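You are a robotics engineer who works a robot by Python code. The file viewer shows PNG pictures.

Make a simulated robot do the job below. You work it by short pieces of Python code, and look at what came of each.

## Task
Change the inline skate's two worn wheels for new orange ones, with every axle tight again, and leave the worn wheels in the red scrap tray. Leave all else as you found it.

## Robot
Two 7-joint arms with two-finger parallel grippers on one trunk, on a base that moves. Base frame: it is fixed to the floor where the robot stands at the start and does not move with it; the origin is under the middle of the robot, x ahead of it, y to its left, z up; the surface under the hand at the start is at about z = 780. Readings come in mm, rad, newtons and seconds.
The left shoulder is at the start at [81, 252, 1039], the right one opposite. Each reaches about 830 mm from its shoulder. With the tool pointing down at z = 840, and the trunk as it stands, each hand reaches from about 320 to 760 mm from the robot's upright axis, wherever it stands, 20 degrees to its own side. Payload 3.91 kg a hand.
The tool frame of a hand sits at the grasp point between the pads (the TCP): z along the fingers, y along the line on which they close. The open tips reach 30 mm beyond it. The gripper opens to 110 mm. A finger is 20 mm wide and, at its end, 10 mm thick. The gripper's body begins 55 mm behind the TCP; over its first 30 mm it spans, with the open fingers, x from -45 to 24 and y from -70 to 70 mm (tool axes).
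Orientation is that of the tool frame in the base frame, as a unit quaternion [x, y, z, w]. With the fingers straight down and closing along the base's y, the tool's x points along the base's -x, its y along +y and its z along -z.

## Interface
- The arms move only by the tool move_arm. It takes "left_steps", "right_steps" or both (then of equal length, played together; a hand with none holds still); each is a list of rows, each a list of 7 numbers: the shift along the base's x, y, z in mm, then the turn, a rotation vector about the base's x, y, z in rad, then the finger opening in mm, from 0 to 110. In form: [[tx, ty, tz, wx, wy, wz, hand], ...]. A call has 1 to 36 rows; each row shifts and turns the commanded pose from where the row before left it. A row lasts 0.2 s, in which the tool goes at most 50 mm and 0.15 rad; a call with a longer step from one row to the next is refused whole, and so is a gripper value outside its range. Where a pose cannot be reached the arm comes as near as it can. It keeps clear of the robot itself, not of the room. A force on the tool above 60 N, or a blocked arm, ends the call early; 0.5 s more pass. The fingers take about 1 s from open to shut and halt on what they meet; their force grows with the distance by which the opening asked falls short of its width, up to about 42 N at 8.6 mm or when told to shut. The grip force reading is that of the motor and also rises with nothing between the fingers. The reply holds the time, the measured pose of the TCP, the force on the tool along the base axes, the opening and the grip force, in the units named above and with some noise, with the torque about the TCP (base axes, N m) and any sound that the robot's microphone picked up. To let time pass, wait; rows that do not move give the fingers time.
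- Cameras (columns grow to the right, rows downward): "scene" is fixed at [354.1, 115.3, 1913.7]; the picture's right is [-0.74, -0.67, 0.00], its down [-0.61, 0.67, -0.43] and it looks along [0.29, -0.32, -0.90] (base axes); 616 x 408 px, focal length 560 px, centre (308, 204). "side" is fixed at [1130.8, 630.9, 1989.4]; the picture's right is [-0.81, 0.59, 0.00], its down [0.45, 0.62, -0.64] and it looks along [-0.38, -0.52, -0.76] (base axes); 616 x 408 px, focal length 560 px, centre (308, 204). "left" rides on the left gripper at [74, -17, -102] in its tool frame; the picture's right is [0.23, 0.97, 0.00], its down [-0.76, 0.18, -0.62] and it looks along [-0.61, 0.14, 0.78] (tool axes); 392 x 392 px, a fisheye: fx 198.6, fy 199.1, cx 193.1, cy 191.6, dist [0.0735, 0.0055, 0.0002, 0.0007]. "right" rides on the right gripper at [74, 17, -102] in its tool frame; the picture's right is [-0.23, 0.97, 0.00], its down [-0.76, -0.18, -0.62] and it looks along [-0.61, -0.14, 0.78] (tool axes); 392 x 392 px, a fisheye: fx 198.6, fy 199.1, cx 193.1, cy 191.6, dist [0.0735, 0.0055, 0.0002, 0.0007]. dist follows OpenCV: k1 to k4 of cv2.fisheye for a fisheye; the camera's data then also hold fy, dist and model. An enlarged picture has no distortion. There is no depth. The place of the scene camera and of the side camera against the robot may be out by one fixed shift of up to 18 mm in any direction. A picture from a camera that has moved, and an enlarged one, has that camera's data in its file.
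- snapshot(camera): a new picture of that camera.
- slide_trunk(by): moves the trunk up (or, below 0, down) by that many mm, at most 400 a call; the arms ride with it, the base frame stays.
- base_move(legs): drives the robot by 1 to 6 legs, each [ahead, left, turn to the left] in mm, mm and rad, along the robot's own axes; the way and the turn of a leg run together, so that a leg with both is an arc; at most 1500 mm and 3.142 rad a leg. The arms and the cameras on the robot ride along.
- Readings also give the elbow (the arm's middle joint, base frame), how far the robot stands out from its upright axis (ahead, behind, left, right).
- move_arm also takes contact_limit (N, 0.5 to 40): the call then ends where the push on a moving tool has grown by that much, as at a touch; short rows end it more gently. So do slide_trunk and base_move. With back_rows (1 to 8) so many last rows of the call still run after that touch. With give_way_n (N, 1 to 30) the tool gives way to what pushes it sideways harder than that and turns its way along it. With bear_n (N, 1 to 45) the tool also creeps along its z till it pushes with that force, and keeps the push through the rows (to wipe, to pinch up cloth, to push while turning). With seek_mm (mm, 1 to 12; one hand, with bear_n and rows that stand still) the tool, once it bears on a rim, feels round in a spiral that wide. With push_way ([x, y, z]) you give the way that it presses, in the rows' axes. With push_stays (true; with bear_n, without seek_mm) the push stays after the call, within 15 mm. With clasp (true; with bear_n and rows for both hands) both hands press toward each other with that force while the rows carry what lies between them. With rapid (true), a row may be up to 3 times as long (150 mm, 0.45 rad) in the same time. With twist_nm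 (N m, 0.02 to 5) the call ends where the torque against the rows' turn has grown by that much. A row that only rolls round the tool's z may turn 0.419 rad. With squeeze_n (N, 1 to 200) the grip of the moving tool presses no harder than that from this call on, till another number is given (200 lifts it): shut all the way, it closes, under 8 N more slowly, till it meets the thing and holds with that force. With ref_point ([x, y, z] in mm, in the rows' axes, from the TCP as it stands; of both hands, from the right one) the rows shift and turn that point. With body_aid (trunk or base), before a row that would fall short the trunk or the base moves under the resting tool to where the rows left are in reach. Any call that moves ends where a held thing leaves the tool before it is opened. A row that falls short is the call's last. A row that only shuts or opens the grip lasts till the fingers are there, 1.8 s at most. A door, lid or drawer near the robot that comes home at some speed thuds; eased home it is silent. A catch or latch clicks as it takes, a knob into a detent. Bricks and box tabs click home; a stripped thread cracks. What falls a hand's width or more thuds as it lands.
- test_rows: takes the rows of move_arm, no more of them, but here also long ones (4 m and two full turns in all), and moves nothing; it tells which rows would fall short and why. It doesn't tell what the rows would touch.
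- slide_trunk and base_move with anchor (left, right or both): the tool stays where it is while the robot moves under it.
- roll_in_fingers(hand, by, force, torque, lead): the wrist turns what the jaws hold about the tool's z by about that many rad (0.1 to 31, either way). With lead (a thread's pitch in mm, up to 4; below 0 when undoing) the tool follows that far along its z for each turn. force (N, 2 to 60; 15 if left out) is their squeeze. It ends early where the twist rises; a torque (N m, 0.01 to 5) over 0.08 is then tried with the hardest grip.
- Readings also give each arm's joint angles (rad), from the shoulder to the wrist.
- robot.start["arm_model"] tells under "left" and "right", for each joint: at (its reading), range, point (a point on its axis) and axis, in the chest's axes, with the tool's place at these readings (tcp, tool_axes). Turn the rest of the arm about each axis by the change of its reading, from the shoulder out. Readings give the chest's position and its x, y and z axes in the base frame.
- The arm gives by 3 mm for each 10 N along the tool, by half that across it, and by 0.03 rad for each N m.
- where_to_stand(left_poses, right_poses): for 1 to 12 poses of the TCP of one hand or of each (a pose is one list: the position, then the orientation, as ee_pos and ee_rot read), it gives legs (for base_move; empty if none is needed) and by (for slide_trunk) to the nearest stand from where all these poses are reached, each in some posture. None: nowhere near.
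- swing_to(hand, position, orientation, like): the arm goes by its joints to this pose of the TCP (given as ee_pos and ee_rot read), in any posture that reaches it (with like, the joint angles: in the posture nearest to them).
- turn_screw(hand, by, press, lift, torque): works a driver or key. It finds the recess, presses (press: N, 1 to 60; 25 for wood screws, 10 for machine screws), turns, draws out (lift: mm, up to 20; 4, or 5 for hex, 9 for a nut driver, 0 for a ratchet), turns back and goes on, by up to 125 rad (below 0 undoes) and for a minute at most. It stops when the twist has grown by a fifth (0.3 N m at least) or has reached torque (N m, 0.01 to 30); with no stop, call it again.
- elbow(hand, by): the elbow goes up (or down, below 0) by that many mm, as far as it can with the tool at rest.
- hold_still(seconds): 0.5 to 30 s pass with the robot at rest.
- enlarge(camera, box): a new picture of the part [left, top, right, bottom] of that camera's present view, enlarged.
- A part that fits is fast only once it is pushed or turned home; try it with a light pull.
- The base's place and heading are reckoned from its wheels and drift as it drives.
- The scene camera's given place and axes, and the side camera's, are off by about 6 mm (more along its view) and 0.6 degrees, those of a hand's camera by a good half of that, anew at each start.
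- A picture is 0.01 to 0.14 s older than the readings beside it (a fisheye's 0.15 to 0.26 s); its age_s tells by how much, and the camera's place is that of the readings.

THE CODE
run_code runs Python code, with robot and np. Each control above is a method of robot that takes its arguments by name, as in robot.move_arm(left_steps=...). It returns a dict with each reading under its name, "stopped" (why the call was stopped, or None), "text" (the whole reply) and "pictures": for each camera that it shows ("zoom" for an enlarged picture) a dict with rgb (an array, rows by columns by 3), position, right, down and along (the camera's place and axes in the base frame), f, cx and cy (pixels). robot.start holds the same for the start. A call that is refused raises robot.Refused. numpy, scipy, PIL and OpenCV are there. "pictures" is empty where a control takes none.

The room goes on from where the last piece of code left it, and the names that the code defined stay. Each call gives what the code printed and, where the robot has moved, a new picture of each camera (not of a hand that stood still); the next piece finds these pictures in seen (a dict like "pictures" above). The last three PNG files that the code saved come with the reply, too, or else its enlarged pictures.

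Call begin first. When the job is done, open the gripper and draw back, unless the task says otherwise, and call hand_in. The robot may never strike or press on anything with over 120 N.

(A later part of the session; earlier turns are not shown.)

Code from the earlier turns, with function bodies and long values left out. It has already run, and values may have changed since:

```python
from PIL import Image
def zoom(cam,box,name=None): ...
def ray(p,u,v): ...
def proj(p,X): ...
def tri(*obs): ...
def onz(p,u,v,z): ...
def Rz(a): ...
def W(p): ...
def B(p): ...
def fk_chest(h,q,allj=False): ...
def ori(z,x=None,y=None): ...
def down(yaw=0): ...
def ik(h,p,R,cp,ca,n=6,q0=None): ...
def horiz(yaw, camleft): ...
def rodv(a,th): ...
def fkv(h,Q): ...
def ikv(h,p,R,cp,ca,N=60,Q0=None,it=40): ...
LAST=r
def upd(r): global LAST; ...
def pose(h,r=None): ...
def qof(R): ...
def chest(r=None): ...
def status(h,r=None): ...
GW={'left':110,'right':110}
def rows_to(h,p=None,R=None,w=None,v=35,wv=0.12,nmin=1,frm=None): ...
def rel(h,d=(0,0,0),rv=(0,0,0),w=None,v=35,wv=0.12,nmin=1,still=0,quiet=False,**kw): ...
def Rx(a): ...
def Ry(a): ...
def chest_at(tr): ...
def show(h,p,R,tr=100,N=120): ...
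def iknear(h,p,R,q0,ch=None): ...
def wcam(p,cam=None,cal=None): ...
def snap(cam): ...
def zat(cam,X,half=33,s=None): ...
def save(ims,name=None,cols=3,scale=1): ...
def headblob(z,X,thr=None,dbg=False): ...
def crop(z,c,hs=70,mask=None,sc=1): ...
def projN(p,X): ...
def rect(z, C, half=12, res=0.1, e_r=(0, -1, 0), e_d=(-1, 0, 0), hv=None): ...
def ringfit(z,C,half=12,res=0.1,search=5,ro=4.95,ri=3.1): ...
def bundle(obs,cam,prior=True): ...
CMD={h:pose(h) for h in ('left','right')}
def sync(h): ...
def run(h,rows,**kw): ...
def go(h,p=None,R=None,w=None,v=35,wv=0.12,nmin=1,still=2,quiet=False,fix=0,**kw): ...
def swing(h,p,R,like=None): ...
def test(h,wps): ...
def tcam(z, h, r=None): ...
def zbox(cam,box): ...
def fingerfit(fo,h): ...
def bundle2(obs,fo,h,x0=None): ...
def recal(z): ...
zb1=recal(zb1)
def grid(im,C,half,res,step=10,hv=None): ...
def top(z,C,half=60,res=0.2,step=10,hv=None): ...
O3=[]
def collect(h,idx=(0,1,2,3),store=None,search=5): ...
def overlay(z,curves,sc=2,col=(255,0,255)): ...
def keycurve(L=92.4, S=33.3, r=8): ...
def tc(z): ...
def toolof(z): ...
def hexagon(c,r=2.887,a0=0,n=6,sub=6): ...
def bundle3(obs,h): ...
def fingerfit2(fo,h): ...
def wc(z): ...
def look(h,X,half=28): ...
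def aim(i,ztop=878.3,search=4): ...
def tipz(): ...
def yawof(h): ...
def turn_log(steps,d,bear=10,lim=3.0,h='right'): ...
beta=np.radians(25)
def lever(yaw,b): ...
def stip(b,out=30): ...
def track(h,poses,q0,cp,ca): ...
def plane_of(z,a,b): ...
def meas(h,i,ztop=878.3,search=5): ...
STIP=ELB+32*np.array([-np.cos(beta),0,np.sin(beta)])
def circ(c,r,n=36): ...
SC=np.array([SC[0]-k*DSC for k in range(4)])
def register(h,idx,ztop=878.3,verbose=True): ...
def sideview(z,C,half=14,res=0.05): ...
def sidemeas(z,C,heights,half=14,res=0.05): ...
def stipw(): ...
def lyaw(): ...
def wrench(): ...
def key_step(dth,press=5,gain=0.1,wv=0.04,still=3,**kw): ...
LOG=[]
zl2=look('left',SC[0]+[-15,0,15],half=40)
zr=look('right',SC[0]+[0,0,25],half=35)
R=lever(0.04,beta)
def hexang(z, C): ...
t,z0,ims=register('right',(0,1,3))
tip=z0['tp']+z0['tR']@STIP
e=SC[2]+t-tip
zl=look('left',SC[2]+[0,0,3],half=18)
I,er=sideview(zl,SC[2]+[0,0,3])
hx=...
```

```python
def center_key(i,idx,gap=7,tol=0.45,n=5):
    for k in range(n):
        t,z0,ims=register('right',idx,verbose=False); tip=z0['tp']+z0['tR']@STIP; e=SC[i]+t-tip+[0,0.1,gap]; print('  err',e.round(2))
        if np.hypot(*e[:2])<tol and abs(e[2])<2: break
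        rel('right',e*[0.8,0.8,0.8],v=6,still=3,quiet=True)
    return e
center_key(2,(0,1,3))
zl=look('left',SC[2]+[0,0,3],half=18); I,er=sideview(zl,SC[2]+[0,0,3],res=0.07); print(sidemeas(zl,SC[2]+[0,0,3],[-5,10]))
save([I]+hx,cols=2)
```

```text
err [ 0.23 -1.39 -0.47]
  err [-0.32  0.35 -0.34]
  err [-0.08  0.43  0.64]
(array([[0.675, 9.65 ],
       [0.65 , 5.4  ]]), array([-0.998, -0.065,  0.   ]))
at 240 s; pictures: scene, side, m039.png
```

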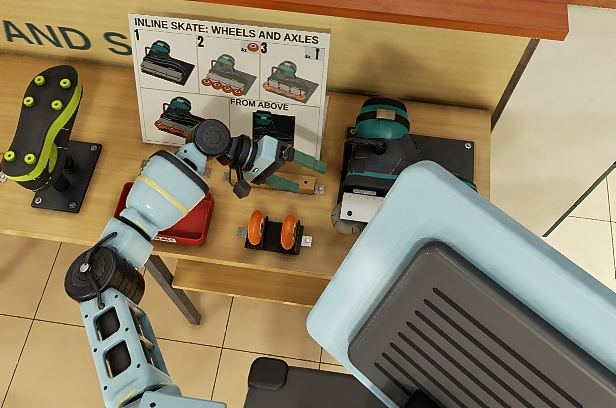

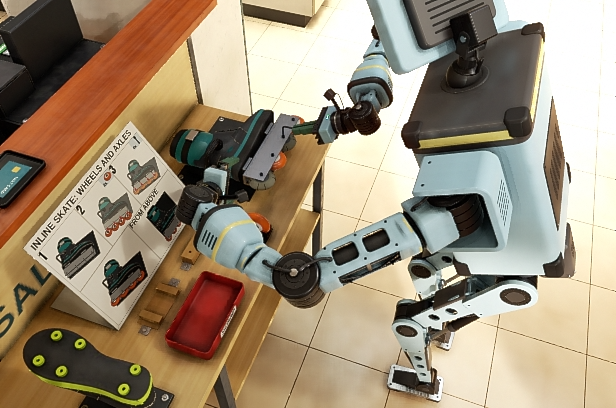

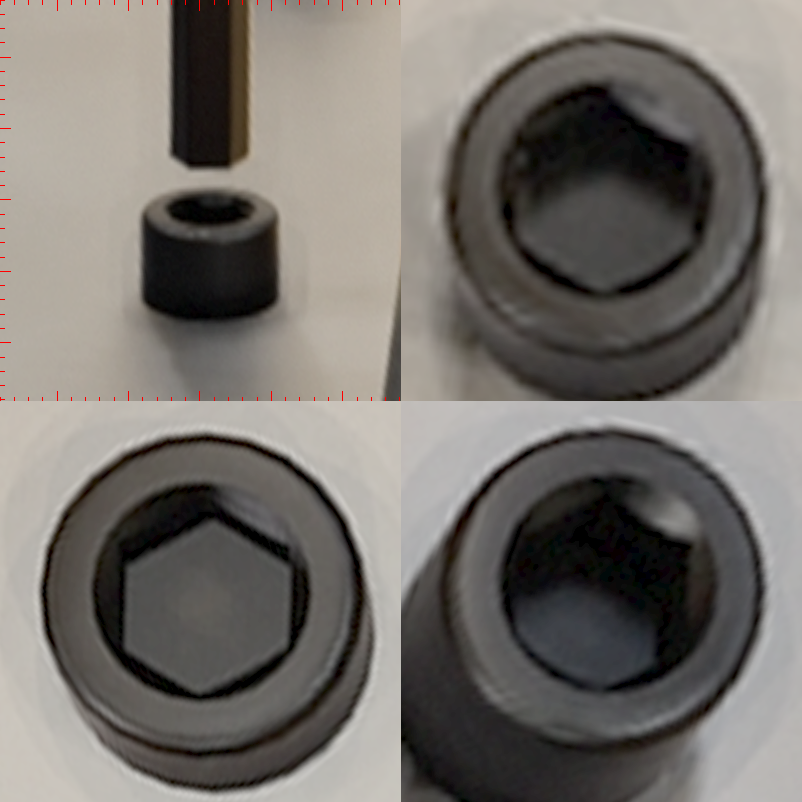

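```python
p,R=CMD['right']; tip=p+R@STIP; R1=Rz(-0.04)@R
go('right',tip-R1@STIP,R1,still=3,quiet=True)
e=center_key(2,(0,1,3))
z_before=stipw()[2]
rel('right',[0,0,-9+e[2]],v=0.7,still=2,contact_limit=4); print('sank',z_before-stipw()[2],lyaw())
zl=look('left',SC[2]+[0,0,3],half=18); I,er=sideview(zl,SC[2]+[0,0,3],res=0.07); save([I])
LOG3=[]
if z_before-stipw()[2]>6.5:
    key_step(0)
    for k in range(12):
        T,r=key_step(0.03 if k<8 else 0.08); LOG3.append((lyaw(),T))
        if abs(T)>1.3 or r['right_width']>5.5 or r['stopped']: break
```

```text
err [-0.23  0.16  1.06]
right p [524.9 171.  916.2] z [ 0.907  0.003 -0.422] x [ 0.422 -0.004  0.907] F [-1.8 -1.1  2.1] M [-0.03 -0.06  0.  ] w 4.0 gf 41.9 q [ 1.74  0.54 -1.8   2.19  0.02 -1.61 -1.38] stop: None
sank 6.1943780318479185 0.0012810707664168651
at 244 s; pictures: scene, right, side, m040.png
```

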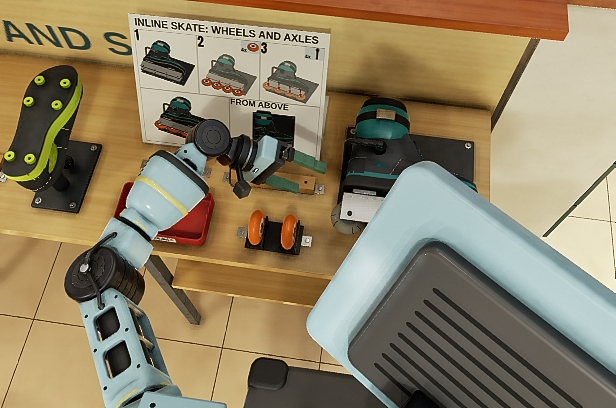

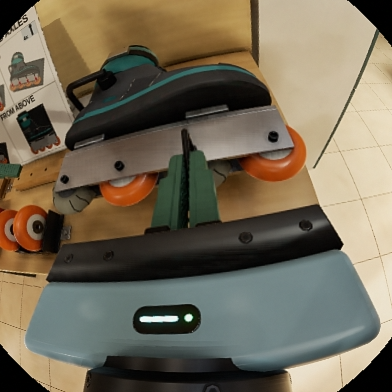

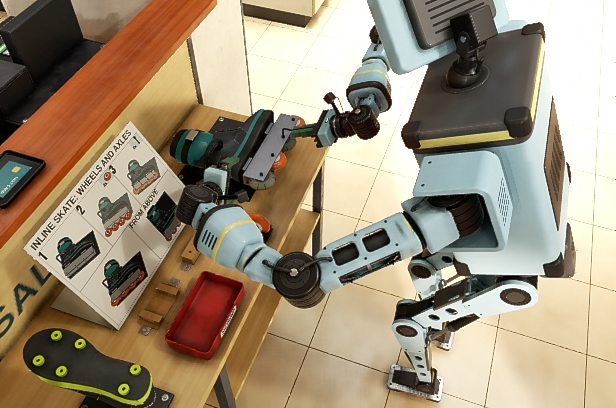

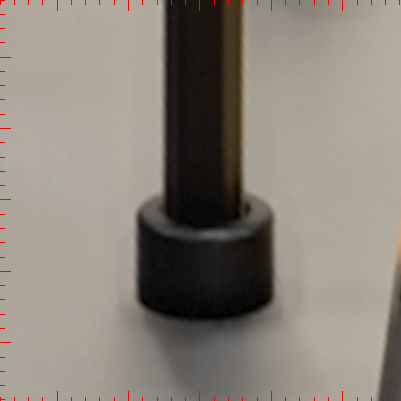

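```python
key_step(0);key_step(0)
for k in range(16):
    T,r=key_step(0.03 if k<8 else 0.08); LOG3.append((lyaw(),T))
    if abs(T)>1.3 or r['right_width']>5.5 or r['stopped']: break
zl=look('left',SC[2]+[-15,0,15],half=30); save([zl])
```

```text
yaw 0.001 T 0.05 Mxy [ 0.04 -0.02] F [-1.8 -1.2  2.1] tip [586.  171.2 879.9] w 4.0
yaw 0.002 T -0.06 Mxy [-0.04  0.01] F [0.4 0.8 2.5] tip [586.  171.2 879.9] w 4.0
yaw 0.030 T -0.04 Mxy [-0.05 -0.02] F [-0.5  0.1  4.5] tip [588.  170.6 879. ] w 4.0
yaw 0.057 T 0.02 Mxy [-0.    0.08] F [0.3 0.2 5. ] tip [586.5 170.  878.8] w 4.0
yaw 0.089 T -0.13 Mxy [0.03 0.13] F [-0.5 -0.2  5.4] tip [586.5 171.2 878.9] w 4.0
yaw 0.113 T -0.44 Mxy [0.03 0.37] F [-0.4  0.9  6.1] tip [586.8 171.2 879.7] w 4.0
yaw 0.140 T -0.53 Mxy [-0.11  0.26] F [-0.2  2.6  4.2] tip [586.4 171.7 878.8] w 4.0
yaw 0.169 T -0.42 Mxy [-0.05  0.36] F [-0.3  0.8  5.8] tip [587.1 170.7 878.8] w 4.0
yaw 0.202 T -0.54 Mxy [-0.09  0.24] F [-0.8  0.8  4.9] tip [586.2 171.  879.1] w 4.1
yaw 0.227 T -0.48 Mxy [-0.07  0.27] F [-0.   0.1  5.5] tip [586.8 170.8 878.2] w 4.1
yaw 0.312 T -0.33 Mxy [-0.03  0.3 ] F [ 0.3 -0.3  5.9] tip [587.  170.4 878.2] w 4.0
yaw 0.394 T -0.24 Mxy [-0.06  0.26] F [-1.1 -0.4  5.5] tip [587.4 170.4 879.3] w 4.0
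yaw 0.482 T -0.19 Mxy [-0.07  0.12] F [0.  1.4 3.5] tip [587.2 171.8 877.7] w 4.0
yaw 0.555 T -0.01 Mxy [0.02 0.04] F [ 0.1 -0.9  2.9] tip [587.  170.6 878.2] w 4.0
yaw 0.642 T -0.00 Mxy [-0.03  0.06] F [0.3 0.1 4.8] tip [585.9 172.1 878.4] w 4.0
yaw 0.719 T 0.03 Mxy [-0.02  0.05] F [ 0.7 -0.8  5. ] tip [586.4 170.3 879.6] w 4.0
yaw 0.803 T -0.00 Mxy [ 0.03 -0.01] F [1.6 1.2 2. ] tip [586.6 171.  879.1] w 4.0
yaw 0.877 T -0.02 Mxy [-0.02  0.01] F [0.5 1.5 3.8] tip [585.8 172.2 880. ] w 4.0
at 262 s; pictures: scene, right, side, m041.png
```

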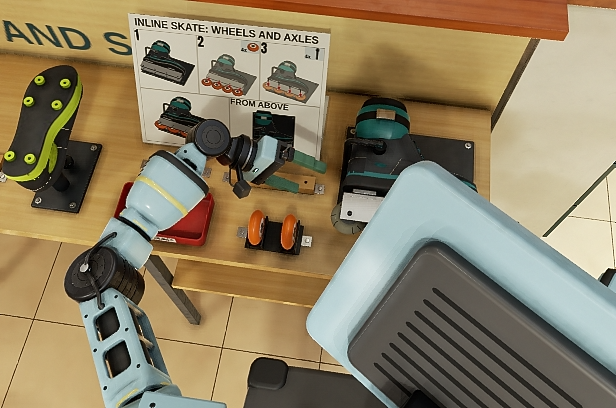

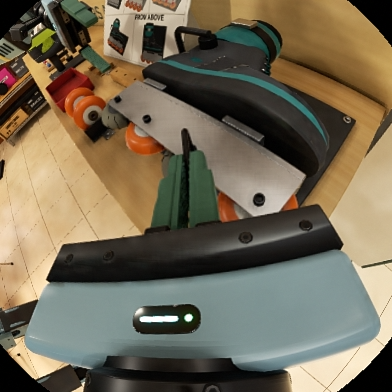

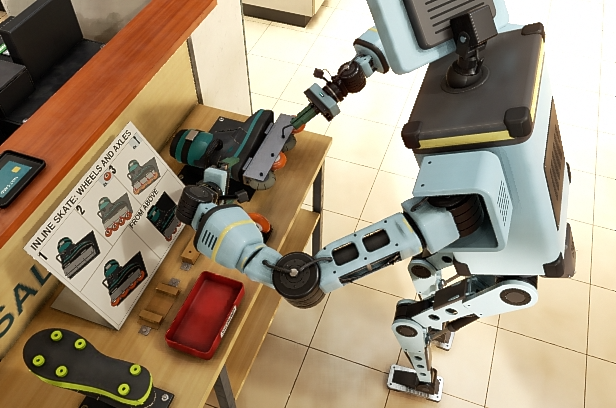

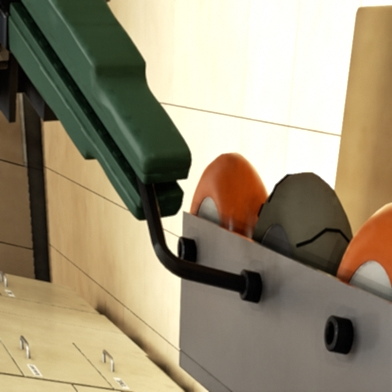

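```python
key_step(0,press=0)
rel('right',[0,0,12],v=2,still=0,contact_limit=8,quiet=True)
rel('right',[0,0,35],still=0,quiet=True)
RPK=lever(np.radians(60),beta); PPK=np.array([520,90,950.])
go('right',PPK,RPK)
go('left',[600,440,980],down(0),w=22,still=0,quiet=True)
go('left',[591,330,960],down(0),still=0,quiet=True)
go('left',[591,330,935],down(0),still=3)
def center_head(i,ztop,h='left',tol=0.4,n=4):
    for k in range(n):
        z=look(h,np.r_[SC[i][:2],ztop],half=25); X,uv,im,sc=ringfit(z,np.r_[SC[i][:2],ztop],half=11,search=5)
        ax=z['tp']+z['tR'][:,2]*(ztop-z['tp'][2])/z['tR'][2,2]; e=X-ax; print('  err',e.round(2),'%.2f'%sc)
        if np.hypot(*e[:2])<tol or sc<0.4: break
        rel(h,e*0.85,v=6,still=3,quiet=True)
    return e,im,z
e,im,z=center_head(0,879.5)
save([im,z])
```

```text
yaw 0.877 T -0.04 Mxy [-0.07  0.05] F [0.9 1.5 4.4] tip [585.8 172.2 880. ] w 4.0
right p [518.3  91.6 948.3] z [ 0.454  0.784 -0.424] x [0.22  0.363 0.906] F [-0.1 -0.3 -1. ] M [ 0.04 -0.    0.  ] w 4.0 gf 41.7 q [ 2.24  1.08 -2.22  2.07  0.02  0.07 -1.75] stop: None
left p [593.3 330.4 933.5] z [-0.001  0.006 -1.   ] x [-1.    -0.003  0.001] F [-0.2  0.3 -0.2] M [-0.04  0.04  0.01] w 21.9 gf 0.0 q [ 2.    0.3  -1.6   1.36  1.56 -1.53  1.08] stop: None
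  err [-1.97 -0.24  0.  ] 0.93
  err [0.91 0.04 0.  ] 0.94
  err [-0.46 -0.15  0.  ] 0.94
  err [-0.36 -0.13  0.  ] 0.94
at 274 s; pictures: scene, right, left, side, m042.png
```

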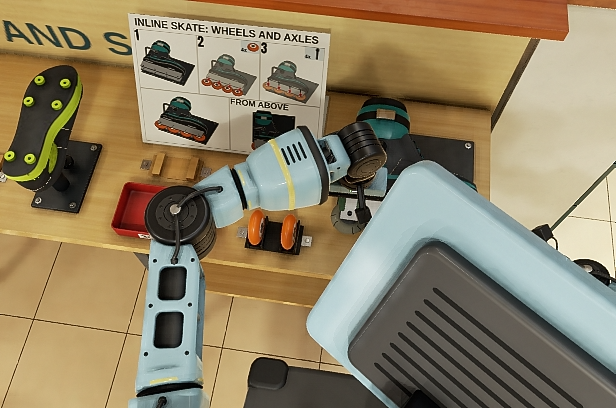

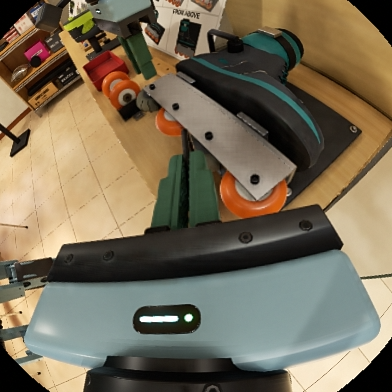

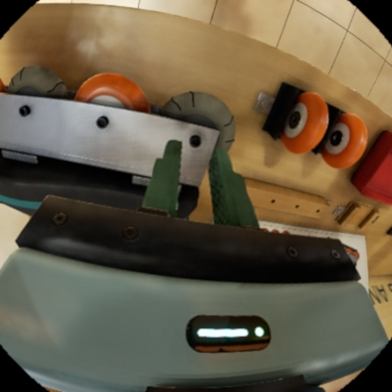

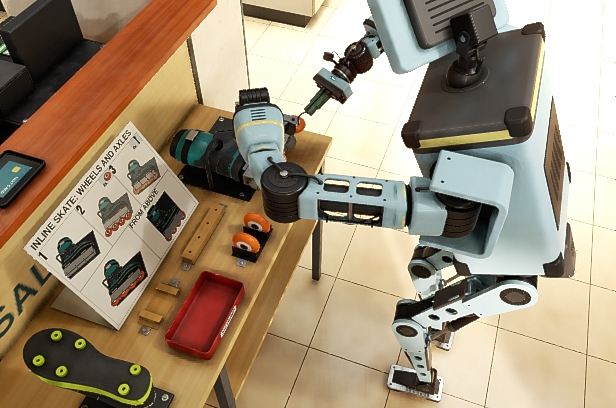

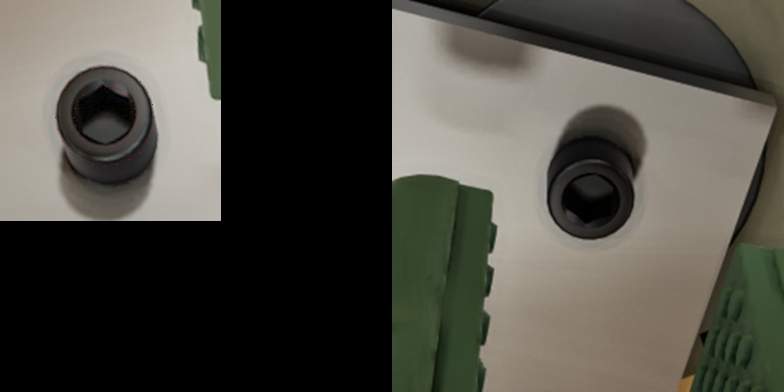

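```python
rel('left',[0,0,-22],v=10,still=0,quiet=True)
rel('left',[0,0,-13],v=0.8,still=0,contact_limit=3)
upd(robot.hold_still(seconds=0.5)); status('left'); ZT=pose('left')[0][2]
z=look('left',SC[0],half=25); 
for zt in (ZT-30+6.1,):
    X,uv,im,sc=ringfit(z,np.r_[SC[0][:2],zt],half=11,search=3); print(z['tR'].T@(X-z['tp']),sc)
save([im,z])
```

```text
STOPPED stopped in row 14 (left hand): the force on the tool changed by as much as was asked; the commanded pose now lies on the row's line, as far along as the tool got
left p [591.1 329.5 904.7] z [-0.001  0.006 -1.   ] x [-1.    -0.003  0.001] F [-0.7  0.4  0.1] M [-0.02  0.03  0.01] w 21.9 gf 0.0 q [ 1.95  0.3  -1.61  1.35  1.51 -1.5   1.08] stop: stopped in row 14 (left hand): the force on the tool changed by as much as was asked; the commanded pose now lies on the row's line, as far along as the tool got
left p [592.9 329.2 903.8] z [-0.001  0.006 -1.   ] x [-1.    -0.003  0.001] F [-0.4 -0.4 -1.1] M [-0.01  0.01 -0.01] w 21.9 gf 0.0 q [ 1.95  0.3  -1.61  1.34  1.51 -1.5   1.08] stop: None
[ 1.408  0.189 23.904] 0.9133166718718786
at 279 s; pictures: scene, left, side, m043.png
```

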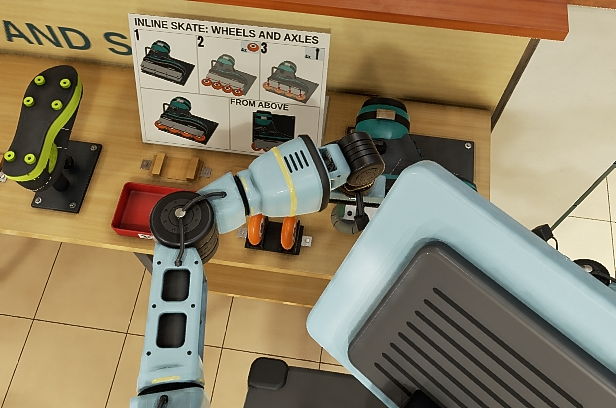

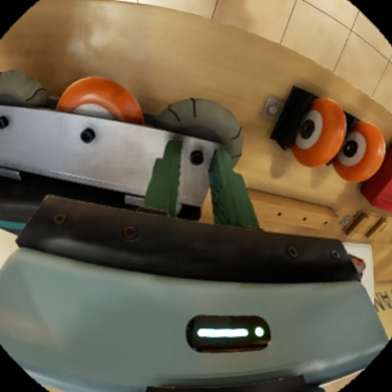

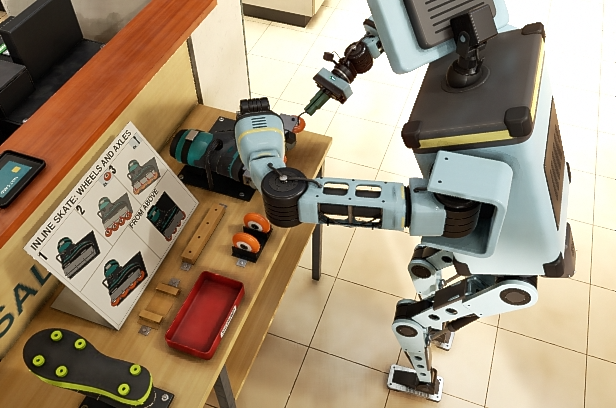

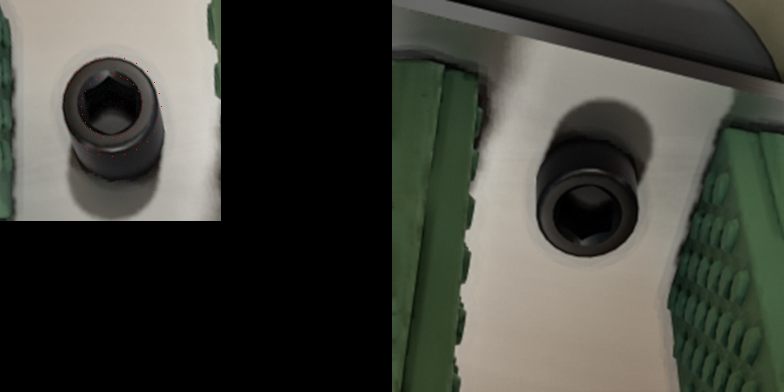

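```python
SC[:,2]=879.3
def extra(r): return [l for l in r['text'].split('\n') if not (l.split(':')[0] in r or l.startswith('at '))]
sync('left'); rel('left',[-1.0,0,0.6],still=3)
e,im,z=center_head(0,879.4,tol=0.6,n=3); status('left')
r=upd(robot.roll_in_fingers(hand='left',by=-12.5,force=15,lead=-1.0)); sync('left'); GW['left']=r['left_width']; print(r['text'])
status('left')
z=look('left',SC[0],half=25); zr=look('right',SC[0]+[0,0,5],half=15); save([z,zr],scale=1.5)
```

```text
left p [590.3 329.1 904.7] z [-0.001  0.006 -1.   ] x [-1.    -0.003  0.001] F [ 0.4 -0.9  0.8] M [ 0.01 -0.03  0.02] w 21.9 gf 0.1 q [ 1.95  0.3  -1.61  1.35  1.51 -1.5   1.08] stop: None
  err [0.92 0.79 0.  ] 0.92
  err [ 0.62 -0.23  0.  ] 0.92
  err [0.51 0.81 0.  ] 0.92
left p [592.4 331.  904. ] z [-0.001  0.006 -1.   ] x [-1.    -0.003  0.001] F [ 0.7 -0.1  0. ] M [-0.01 -0.02  0.  ] w 21.9 gf 0.1 q [ 1.95  0.3  -1.61  1.34  1.51 -1.5   1.08] stop: None
t: 334.9
left_ee_pos: [604.3, -304.9, 905.5]
left_ee_rot: [0.493, 0.87, 0.003, -0.001]
left_force: [0.2, -0.3, -0.5]
left_mean force: [0.05, 0.09, 0.13]
left_moment: [0.01, -0.02, 0.02]
left_width: 15.6
left_finger_force: 0.1
left_joint angles: [1.56, 0.192, -0.976, 1.347, 0.986, -1.906, 0.887]
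left_elbow: [683.6, -21.2, 1011.9]
right_ee_pos: [366.6, -378.3, 948.4]
right_ee_rot: [0.843, 0.025, 0.536, -0.021]
right_force: [-1.0, 0.2, -0.5]
right_mean force: [0.09, 0.11, 0.03]
right_moment: [0.02, 0.04, -0.05]
right_width: 4.0
right_finger_force: 42.1
right_joint angles: [2.239, 1.077, -2.222, 2.072, 0.016, 0.07, -1.747]
right_elbow: [-83.0, -357.1, 1168.5]
trunk travel left (down, up): [-409.0, 106.0]
robot x, y, heading: [241.1, 132.9, -1.001]
stands out: [618.0, 287.0, 369.0, 611.0]
chest position: [262.3, 95.6, 1155.1]
chest axes: [[0.4853, -0.7572, -0.4371], [0.8419, 0.5396, 0.0], [0.2358, -0.368, 0.8994]]
fingers rolled: -12.497
strokes: 6
left p [591.  329.9 905.5] z [-0.004  0.004 -1.   ] x [-0.998  0.055  0.005] F [ 0.4 -0.  -0.5] M [ 0.02 -0.    0.02] w 15.6 gf 0.1 q [ 1.56  0.19 -0.98  1.35  0.99 -1.91  0.89] stop: None
at 335 s; pictures: scene, left, side, m044.png
```

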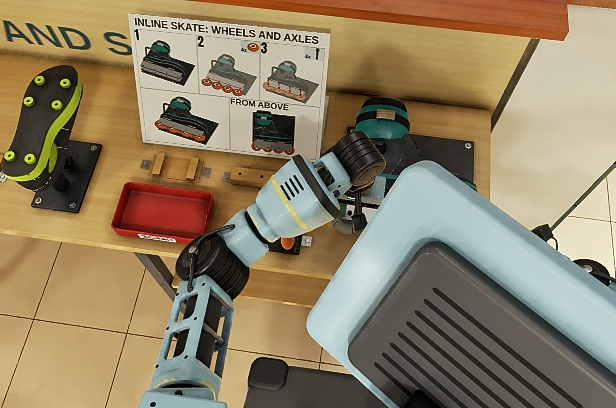

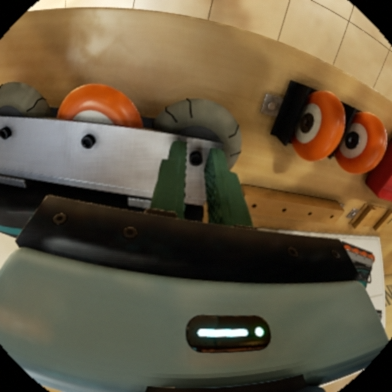

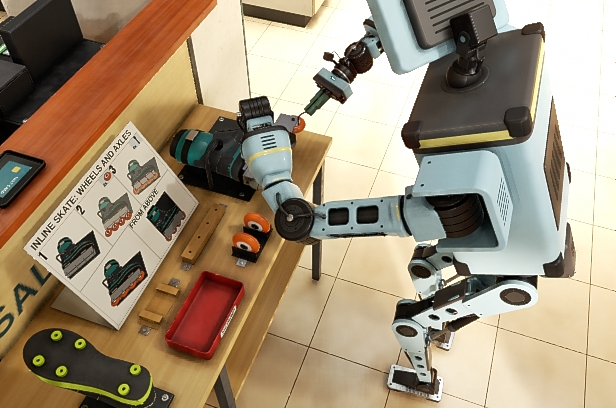

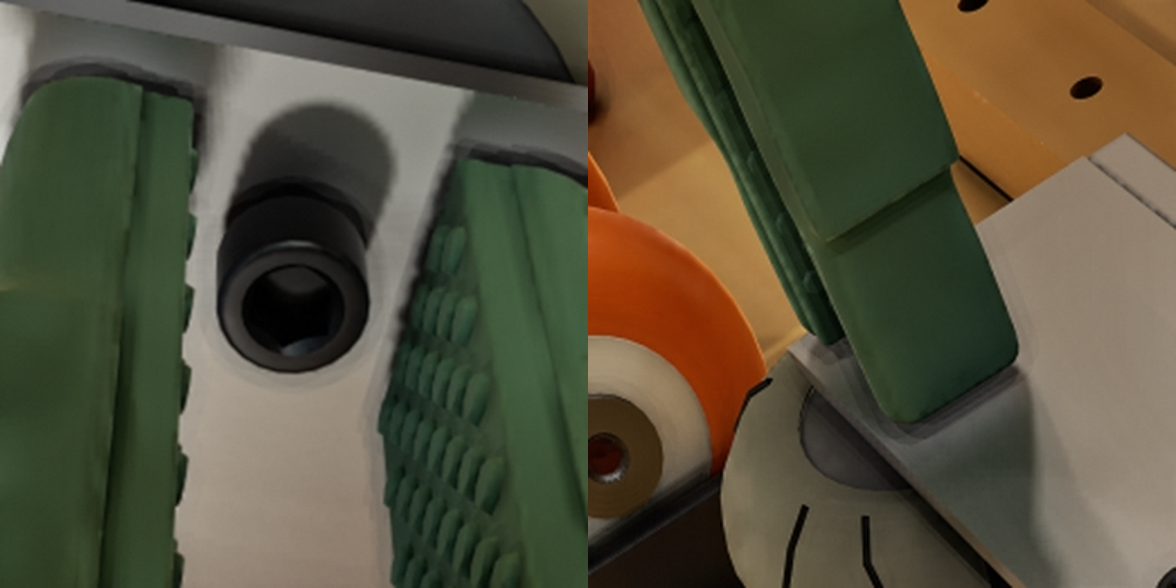

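```python
def roll(h,by,**kw):
    r=upd(robot.roll_in_fingers(hand=h,by=by,**kw)); sync(h); GW[h]=r[h+'_width'] if r[h+'_finger_force']<2 else 0
    print(r['text'][r['text'].find('fingers rolled'):], '| stopped:',r['stopped'],'| t',r['t']); status(h); return r
r=roll('left',-25,force=15,lead=-1.0)
z=look('left',SC[0]+[0,0,5],half=25); zr=look('right',SC[0]+[0,0,5],half=15); save([z,zr],scale=1.5)
```

```text
fingers rolled: -8.378
strokes: 9 | stopped: None | t 400.0
left p [591.6 329.7 908. ] z [-0.022  0.004 -1.   ] x [ 0.436 -0.9   -0.013] F [ 0.6 -0.2 -0.2] M [-0.01  0.01 -0.01] w 15.6 gf 0.0 q [ 1.48  0.11 -0.8   1.33  0.82 -2.01  2.87] stop: None
at 400 s; pictures: scene, left, side, m045.png
```

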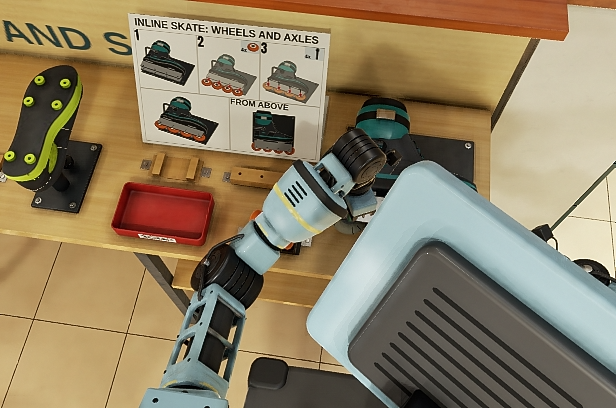

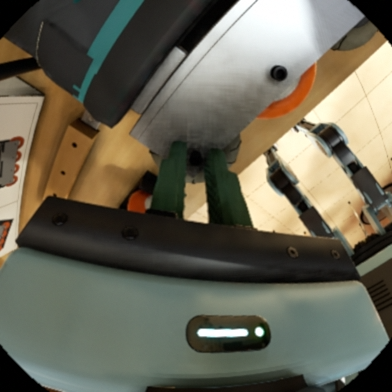

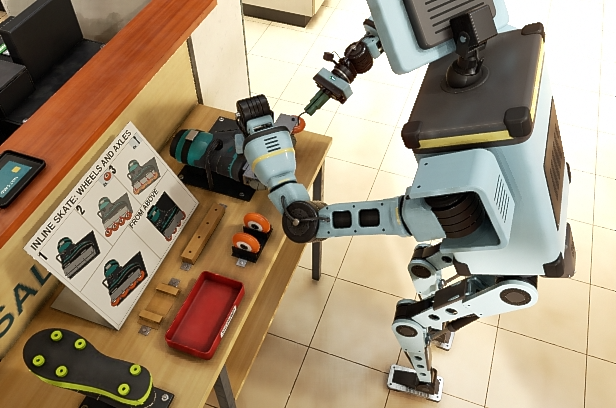

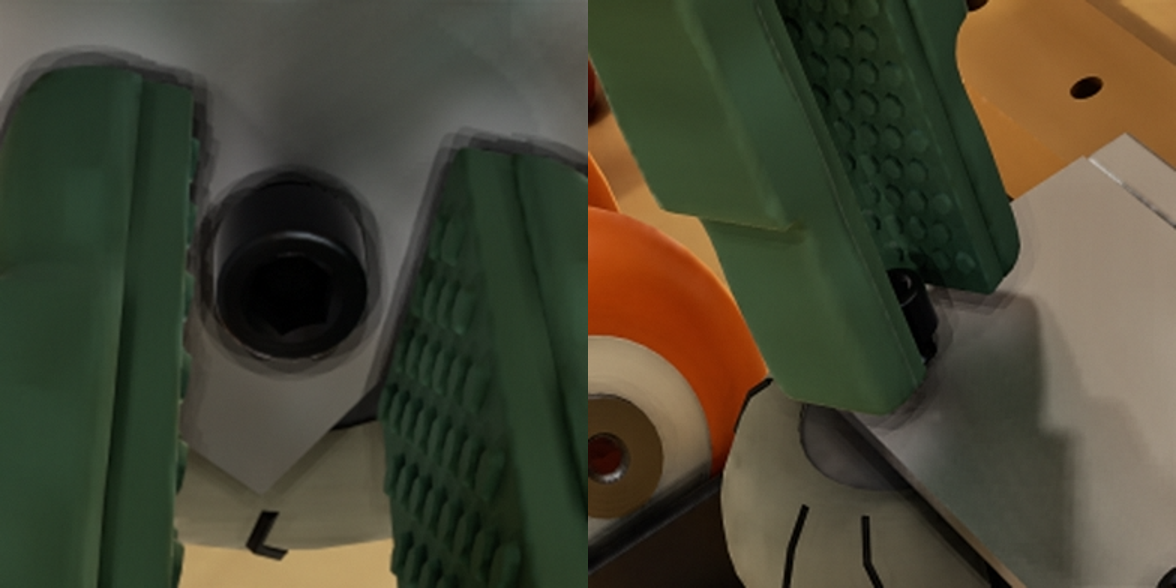

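```python
rel('left',[0,0,20],v=8,w=20,still=0,quiet=True)
go('left',[591,330,935],down(-1.0),w=20,wv=0.15)
r=upd(robot.elbow(hand='left',by=130)); status('left'); print(W(r['left_elbow'])); sync('left')
go('left',[591,330,935],down(-1.0),still=3)
e,im,z=center_head(0,882.7,tol=0.7,n=3)
zr=look('right',SC[0]+[0,0,3],half=12); I,er=sideview(zr,SC[0]+[0,0,0],res=0.07)
save([im,z,I])
```

```text
left p [592.3 330.  935.6] z [-0.004  0.004 -1.   ] x [-0.541  0.841  0.006] F [-0.4 -0.1  0.6] M [-0.01  0.03 -0.01] w 19.5 gf 0.0 q [ 1.83  0.29 -1.33  1.36  1.35 -1.71  0.06] stop: None
left p [590.7 330.5 934.7] z [ 0.002  0.002 -1.   ] x [-0.538  0.843  0.001] F [ 0.1 -0.2 -0.1] M [ 0.04 -0.    0.03] w 19.5 gf 0.1 q [ 2.31  0.23 -2.08  1.37  1.95 -1.22  0.02] stop: None
[ 416.615  562.338 1221.   ]
left p [590.9 330.  935.5] z [ 0.     0.002 -1.   ] x [-0.546  0.838  0.002] F [0.1 0.2 0.1] M [-0.03  0.01  0.02] w 19.5 gf 0.0 q [ 2.3   0.23 -2.08  1.36  1.95 -1.22  0.03] stop: None
  err [-0.7   0.08  0.  ] 0.92
  err [-0.08  0.5   0.  ] 0.92
at 409 s; pictures: scene, left, side, m046.png
```

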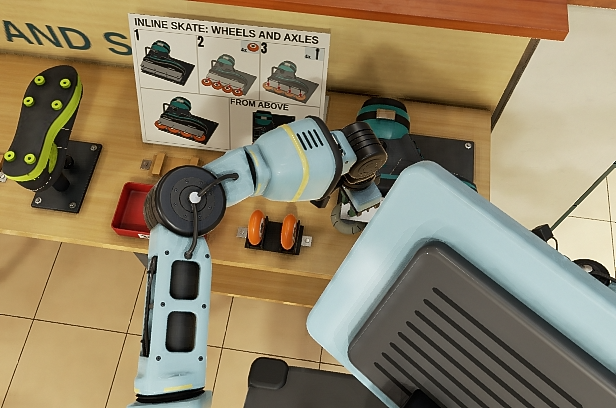

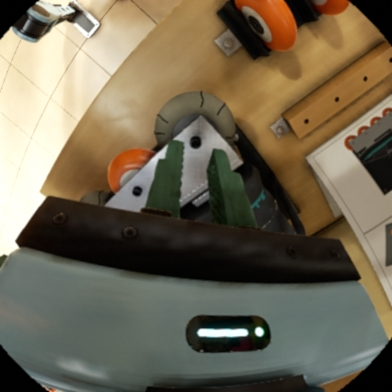

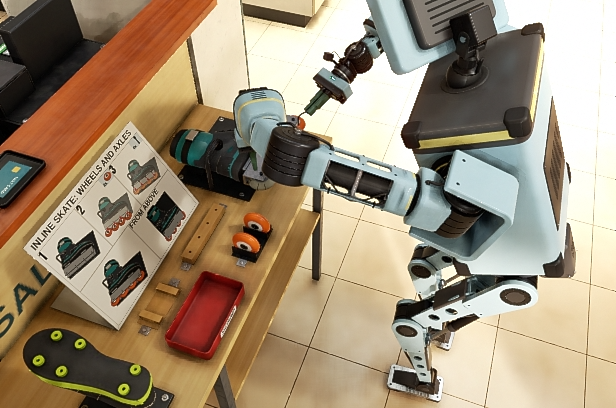

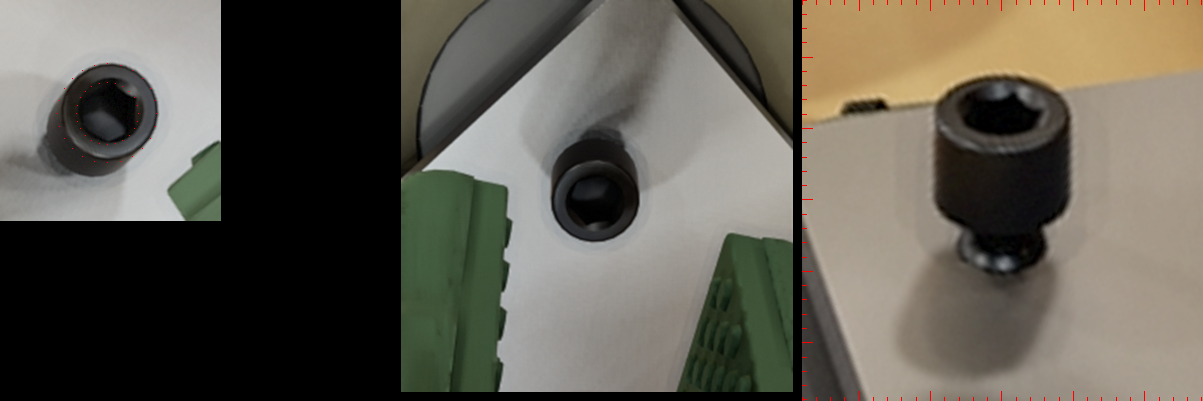

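```python
rel('left',[0,0,907.3-pose('left')[0][2]],v=5,still=3,contact_limit=4)
e,im,z=center_head(0,883.0,tol=0.7,n=3)
r=roll('left',-19,force=15,lead=-1.0)
z=look('left',SC[0]+[0,0,5],half=25); zr=look('right',SC[0]+[0,0,5],half=15); save([z,zr],scale=1.5)
```

```text
left p [591.  328.4 906.9] z [ 0.     0.002 -1.   ] x [-0.546  0.838  0.002] F [ 0.2  1.  -1.1] M [ 0.01 -0.01  0.  ] w 19.5 gf 0.0 q [ 2.25  0.22 -2.09  1.35  1.91 -1.18  0.04] stop: None
  err [-0.66  1.25  0.  ] 0.89
  err [-0.53  0.1   0.  ] 0.90
fingers rolled: -5.934
strokes: 3
stopped: it has come off its thread and is still held | stopped: it has come off its thread and is still held | t 431.7
left p [590.7 330.4 912.8] z [-0.006 -0.001 -1.   ] x [ 0.229 -0.973 -0.001] F [-0.6  0.5 -0.1] M [-0.03 -0.01  0.  ] w 8.4 gf 22.2 q [ 2.07  0.3  -1.77  1.35  1.66 -1.4   2.87] stop: it has come off its thread and is still held
at 432 s; pictures: scene, left, side, m047.png
```

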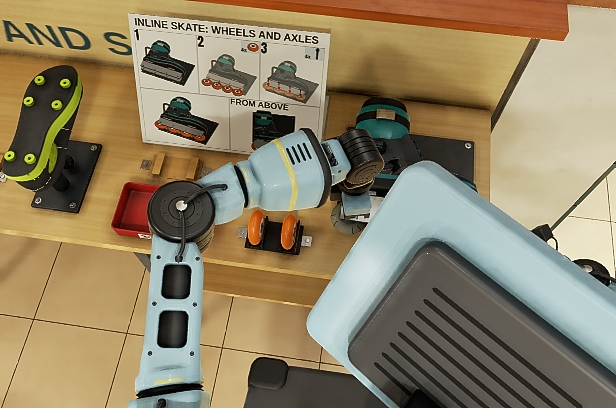

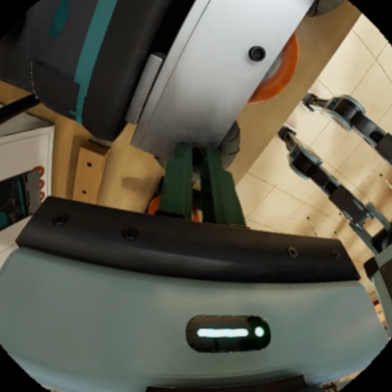

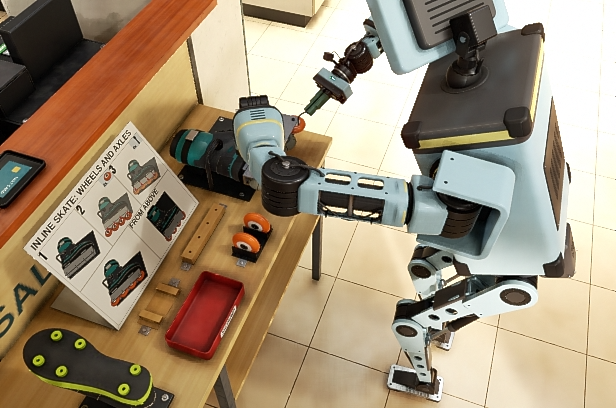

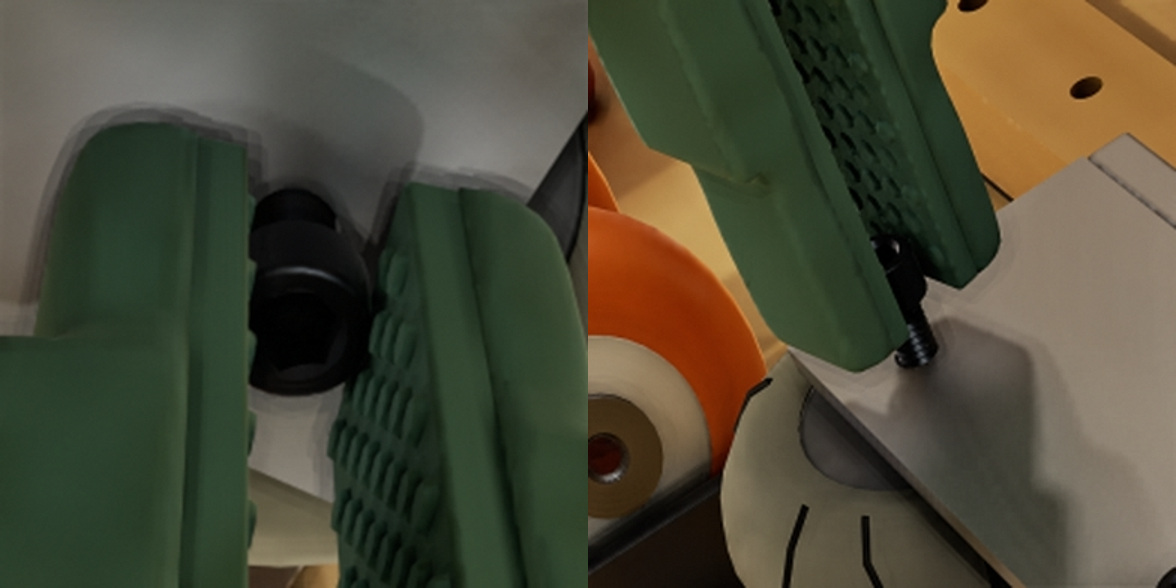

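```python
GW['left']=0
rel('left',[0,0,20],v=2,still=0,contact_limit=6)
za=look('right',SC[0]+[0,0,10],half=18)
rel('left',[0,0,25],v=2,still=2,contact_limit=6)
zb=look('right',SC[0]+[0,0,20],half=22)
go('left',None,down(0),wv=0.2,still=3)
zc=look('right',SC[0]+[0,0,20],half=22); z=look('left',SC[0]+[0,0,15],half=33)
save([za,zb,zc,z],cols=2,scale=1.5)
```

```text
left p [590.8 330.1 933.3] z [-0.007 -0.003 -1.   ] x [ 0.229 -0.973  0.001] F [-0.6 -0.5  0.8] M [-0.   -0.02 -0.01] w 8.4 gf 21.9 q [ 2.1   0.3  -1.75  1.36  1.68 -1.43  2.87] stop: None
left p [590.  330.2 958.9] z [-0.006 -0.001 -1.   ] x [ 0.231 -0.973 -0.001] F [-0.7  0.8 -0.8] M [-0.01  0.04 -0.01] w 8.4 gf 21.9 q [ 2.13  0.3  -1.72  1.36  1.7  -1.48  2.87] stop: None
left p [590.2 330.9 958.4] z [-0.     0.004 -1.   ] x [-1.    -0.004  0.   ] F [ 0.4 -0.4 -1. ] M [-0.02  0.01  0.01] w 8.4 gf 21.9 q [ 2.09  0.31 -1.66  1.36  1.64 -1.51  1.08] stop: None
at 440 s; pictures: scene, left, side, m048.png
```

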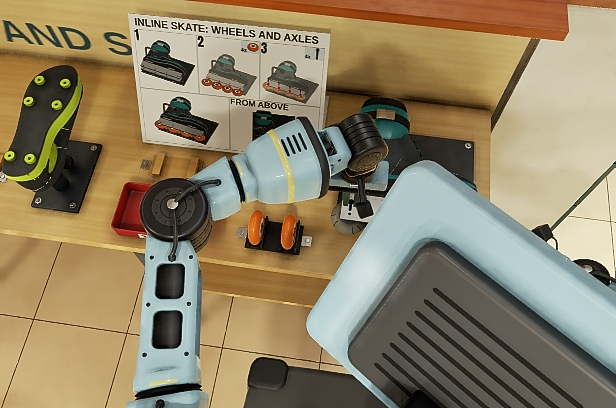

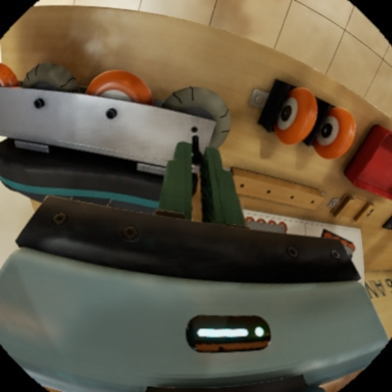

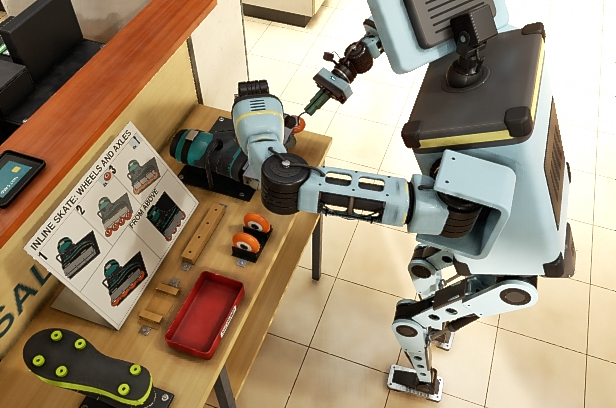

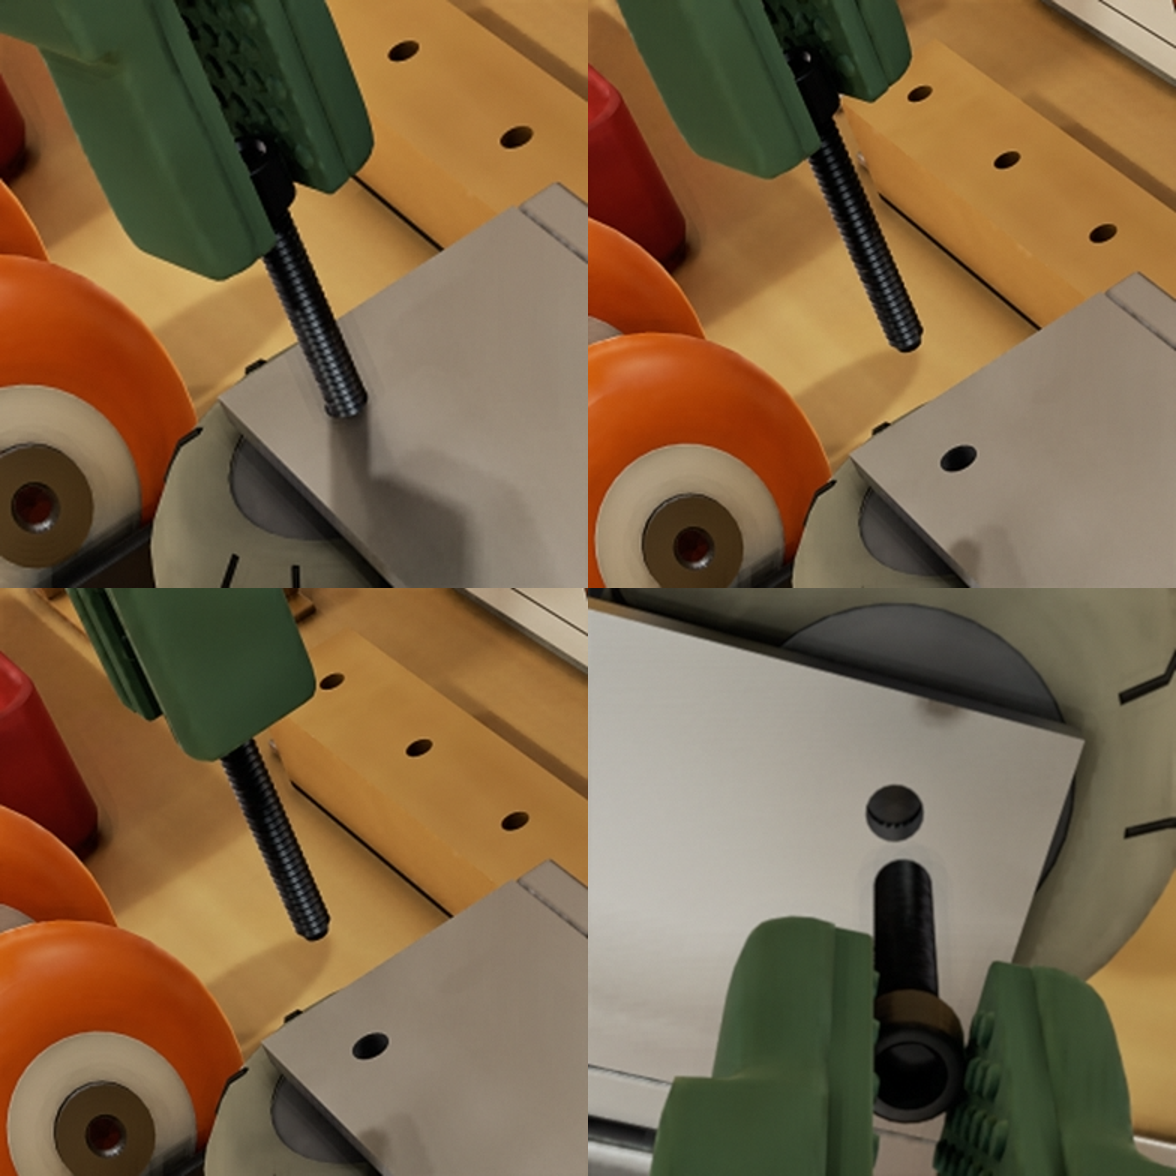

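```python
X,e=tri((zc,315/1.5,(928-588)/1.5),(z,(903-588)/1.5,(884-588)/1.5)); print('tip',X,e,z['tR'].T@(X-z['tp']))
Xh,e=tri((zc,370/1.5,(1045-588)/1.5),(z,(895-588)/1.5,(812-588)/1.5)); print('hole',Xh,e)
for t in (62,64,66): print(onz(tc(z),(903-588)/1.5,(884-588)/1.5,t))
print('head',onz(tc(z),(916-588)/1.5,(1075-588)/1.5,24))
ZAX=z; ZWORN=look('left',SC[0]+[-12,0,-15],half=60)
for a,b in (((515,821),(441-392,171)),((419,747),(559-392,195)),((331,681),(670-392,219))):
    print(tri((zc,a[0]/1.5,(a[1]-588)/1.5),(zb1,*b)))
test('left',[([600,400,990],down(0)),([692,437,930],down(0)),([692,437,850],down(0))])
save([ZWORN],scale=2)
```

```text
tip [590.081 331.037 895.609] [0.875 0.875] [ 0.068 -0.104 62.791]
hole [590.395 330.519 875.592] [0.93 0.93]
[ 1.34  -0.177 62.   ]
[ 0.514  0.044 64.   ]
[-0.311  0.265 66.   ]
head [ 1.015  0.493 24.   ]
(array([671.972, 439.114, 831.73 ]), array([1.032, 1.032]))
(array([672.711, 483.223, 832.313]), array([1.441, 1.441]))
(array([673.49 , 527.097, 833.036]), array([1.415, 1.415]))
every row is in reach
at 440 s; pictures: scene, side, m049.png
```

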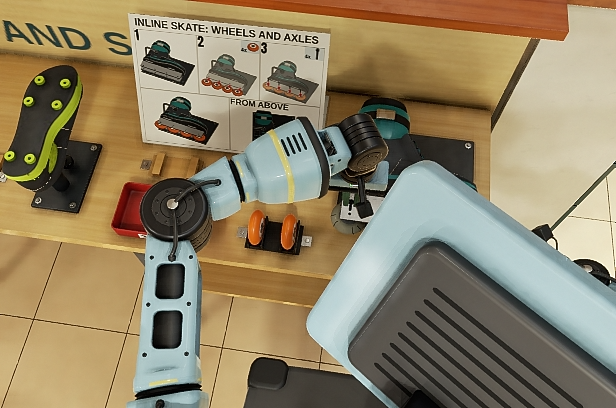

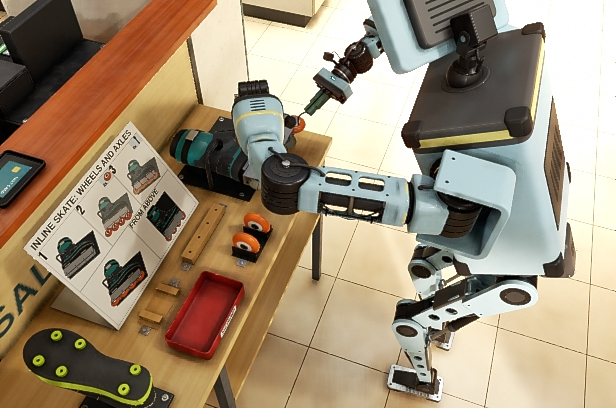

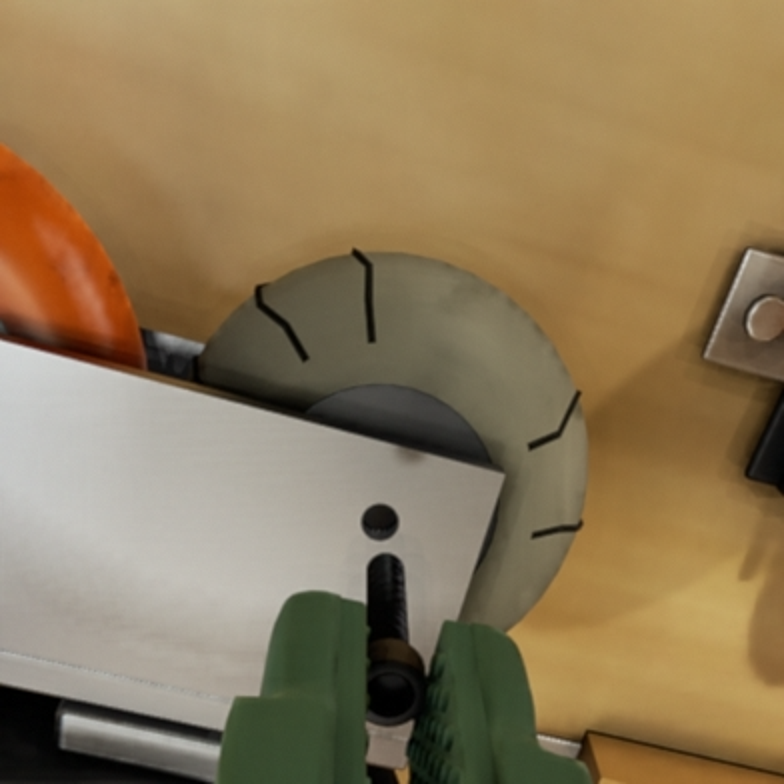

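```python
ATIP=np.array([0.7,0,64.])
go('left',[620,420,975],down(0),still=0,quiet=True)
go('left',[650,440,930],down(0),still=3)
b1=look('left',[692,480,804],half=60)
go('left',[690,500,905],down(0),still=3)
b2=look('left',[692,470,804],half=65)
C=[692,480,804]; save([top(b1,C,half=80,hv=35,res=0.2),top(b2,C,half=80,hv=35,res=0.2)],cols=1)
```

```text
left p [650.8 441.  927.9] z [-0.     0.004 -1.   ] x [-1.    -0.004  0.   ] F [ 0.1 -0.2  0.2] M [ 0.   -0.01 -0.01] w 8.4 gf 22.2 q [ 2.05  0.44 -1.7   1.19  1.63 -1.48  0.77] stop: None
left p [691.6 500.4 903.8] z [-0.002 -0.001 -1.   ] x [-1.     0.005  0.002] F [-0.2 -0.6 -0.1] M [-0.02  0.    0.03] w 8.4 gf 21.6 q [ 2.    0.42 -1.7   0.91  1.64 -1.44  0.51] stop: None
at 444 s; pictures: scene, left, side, m050.png
```

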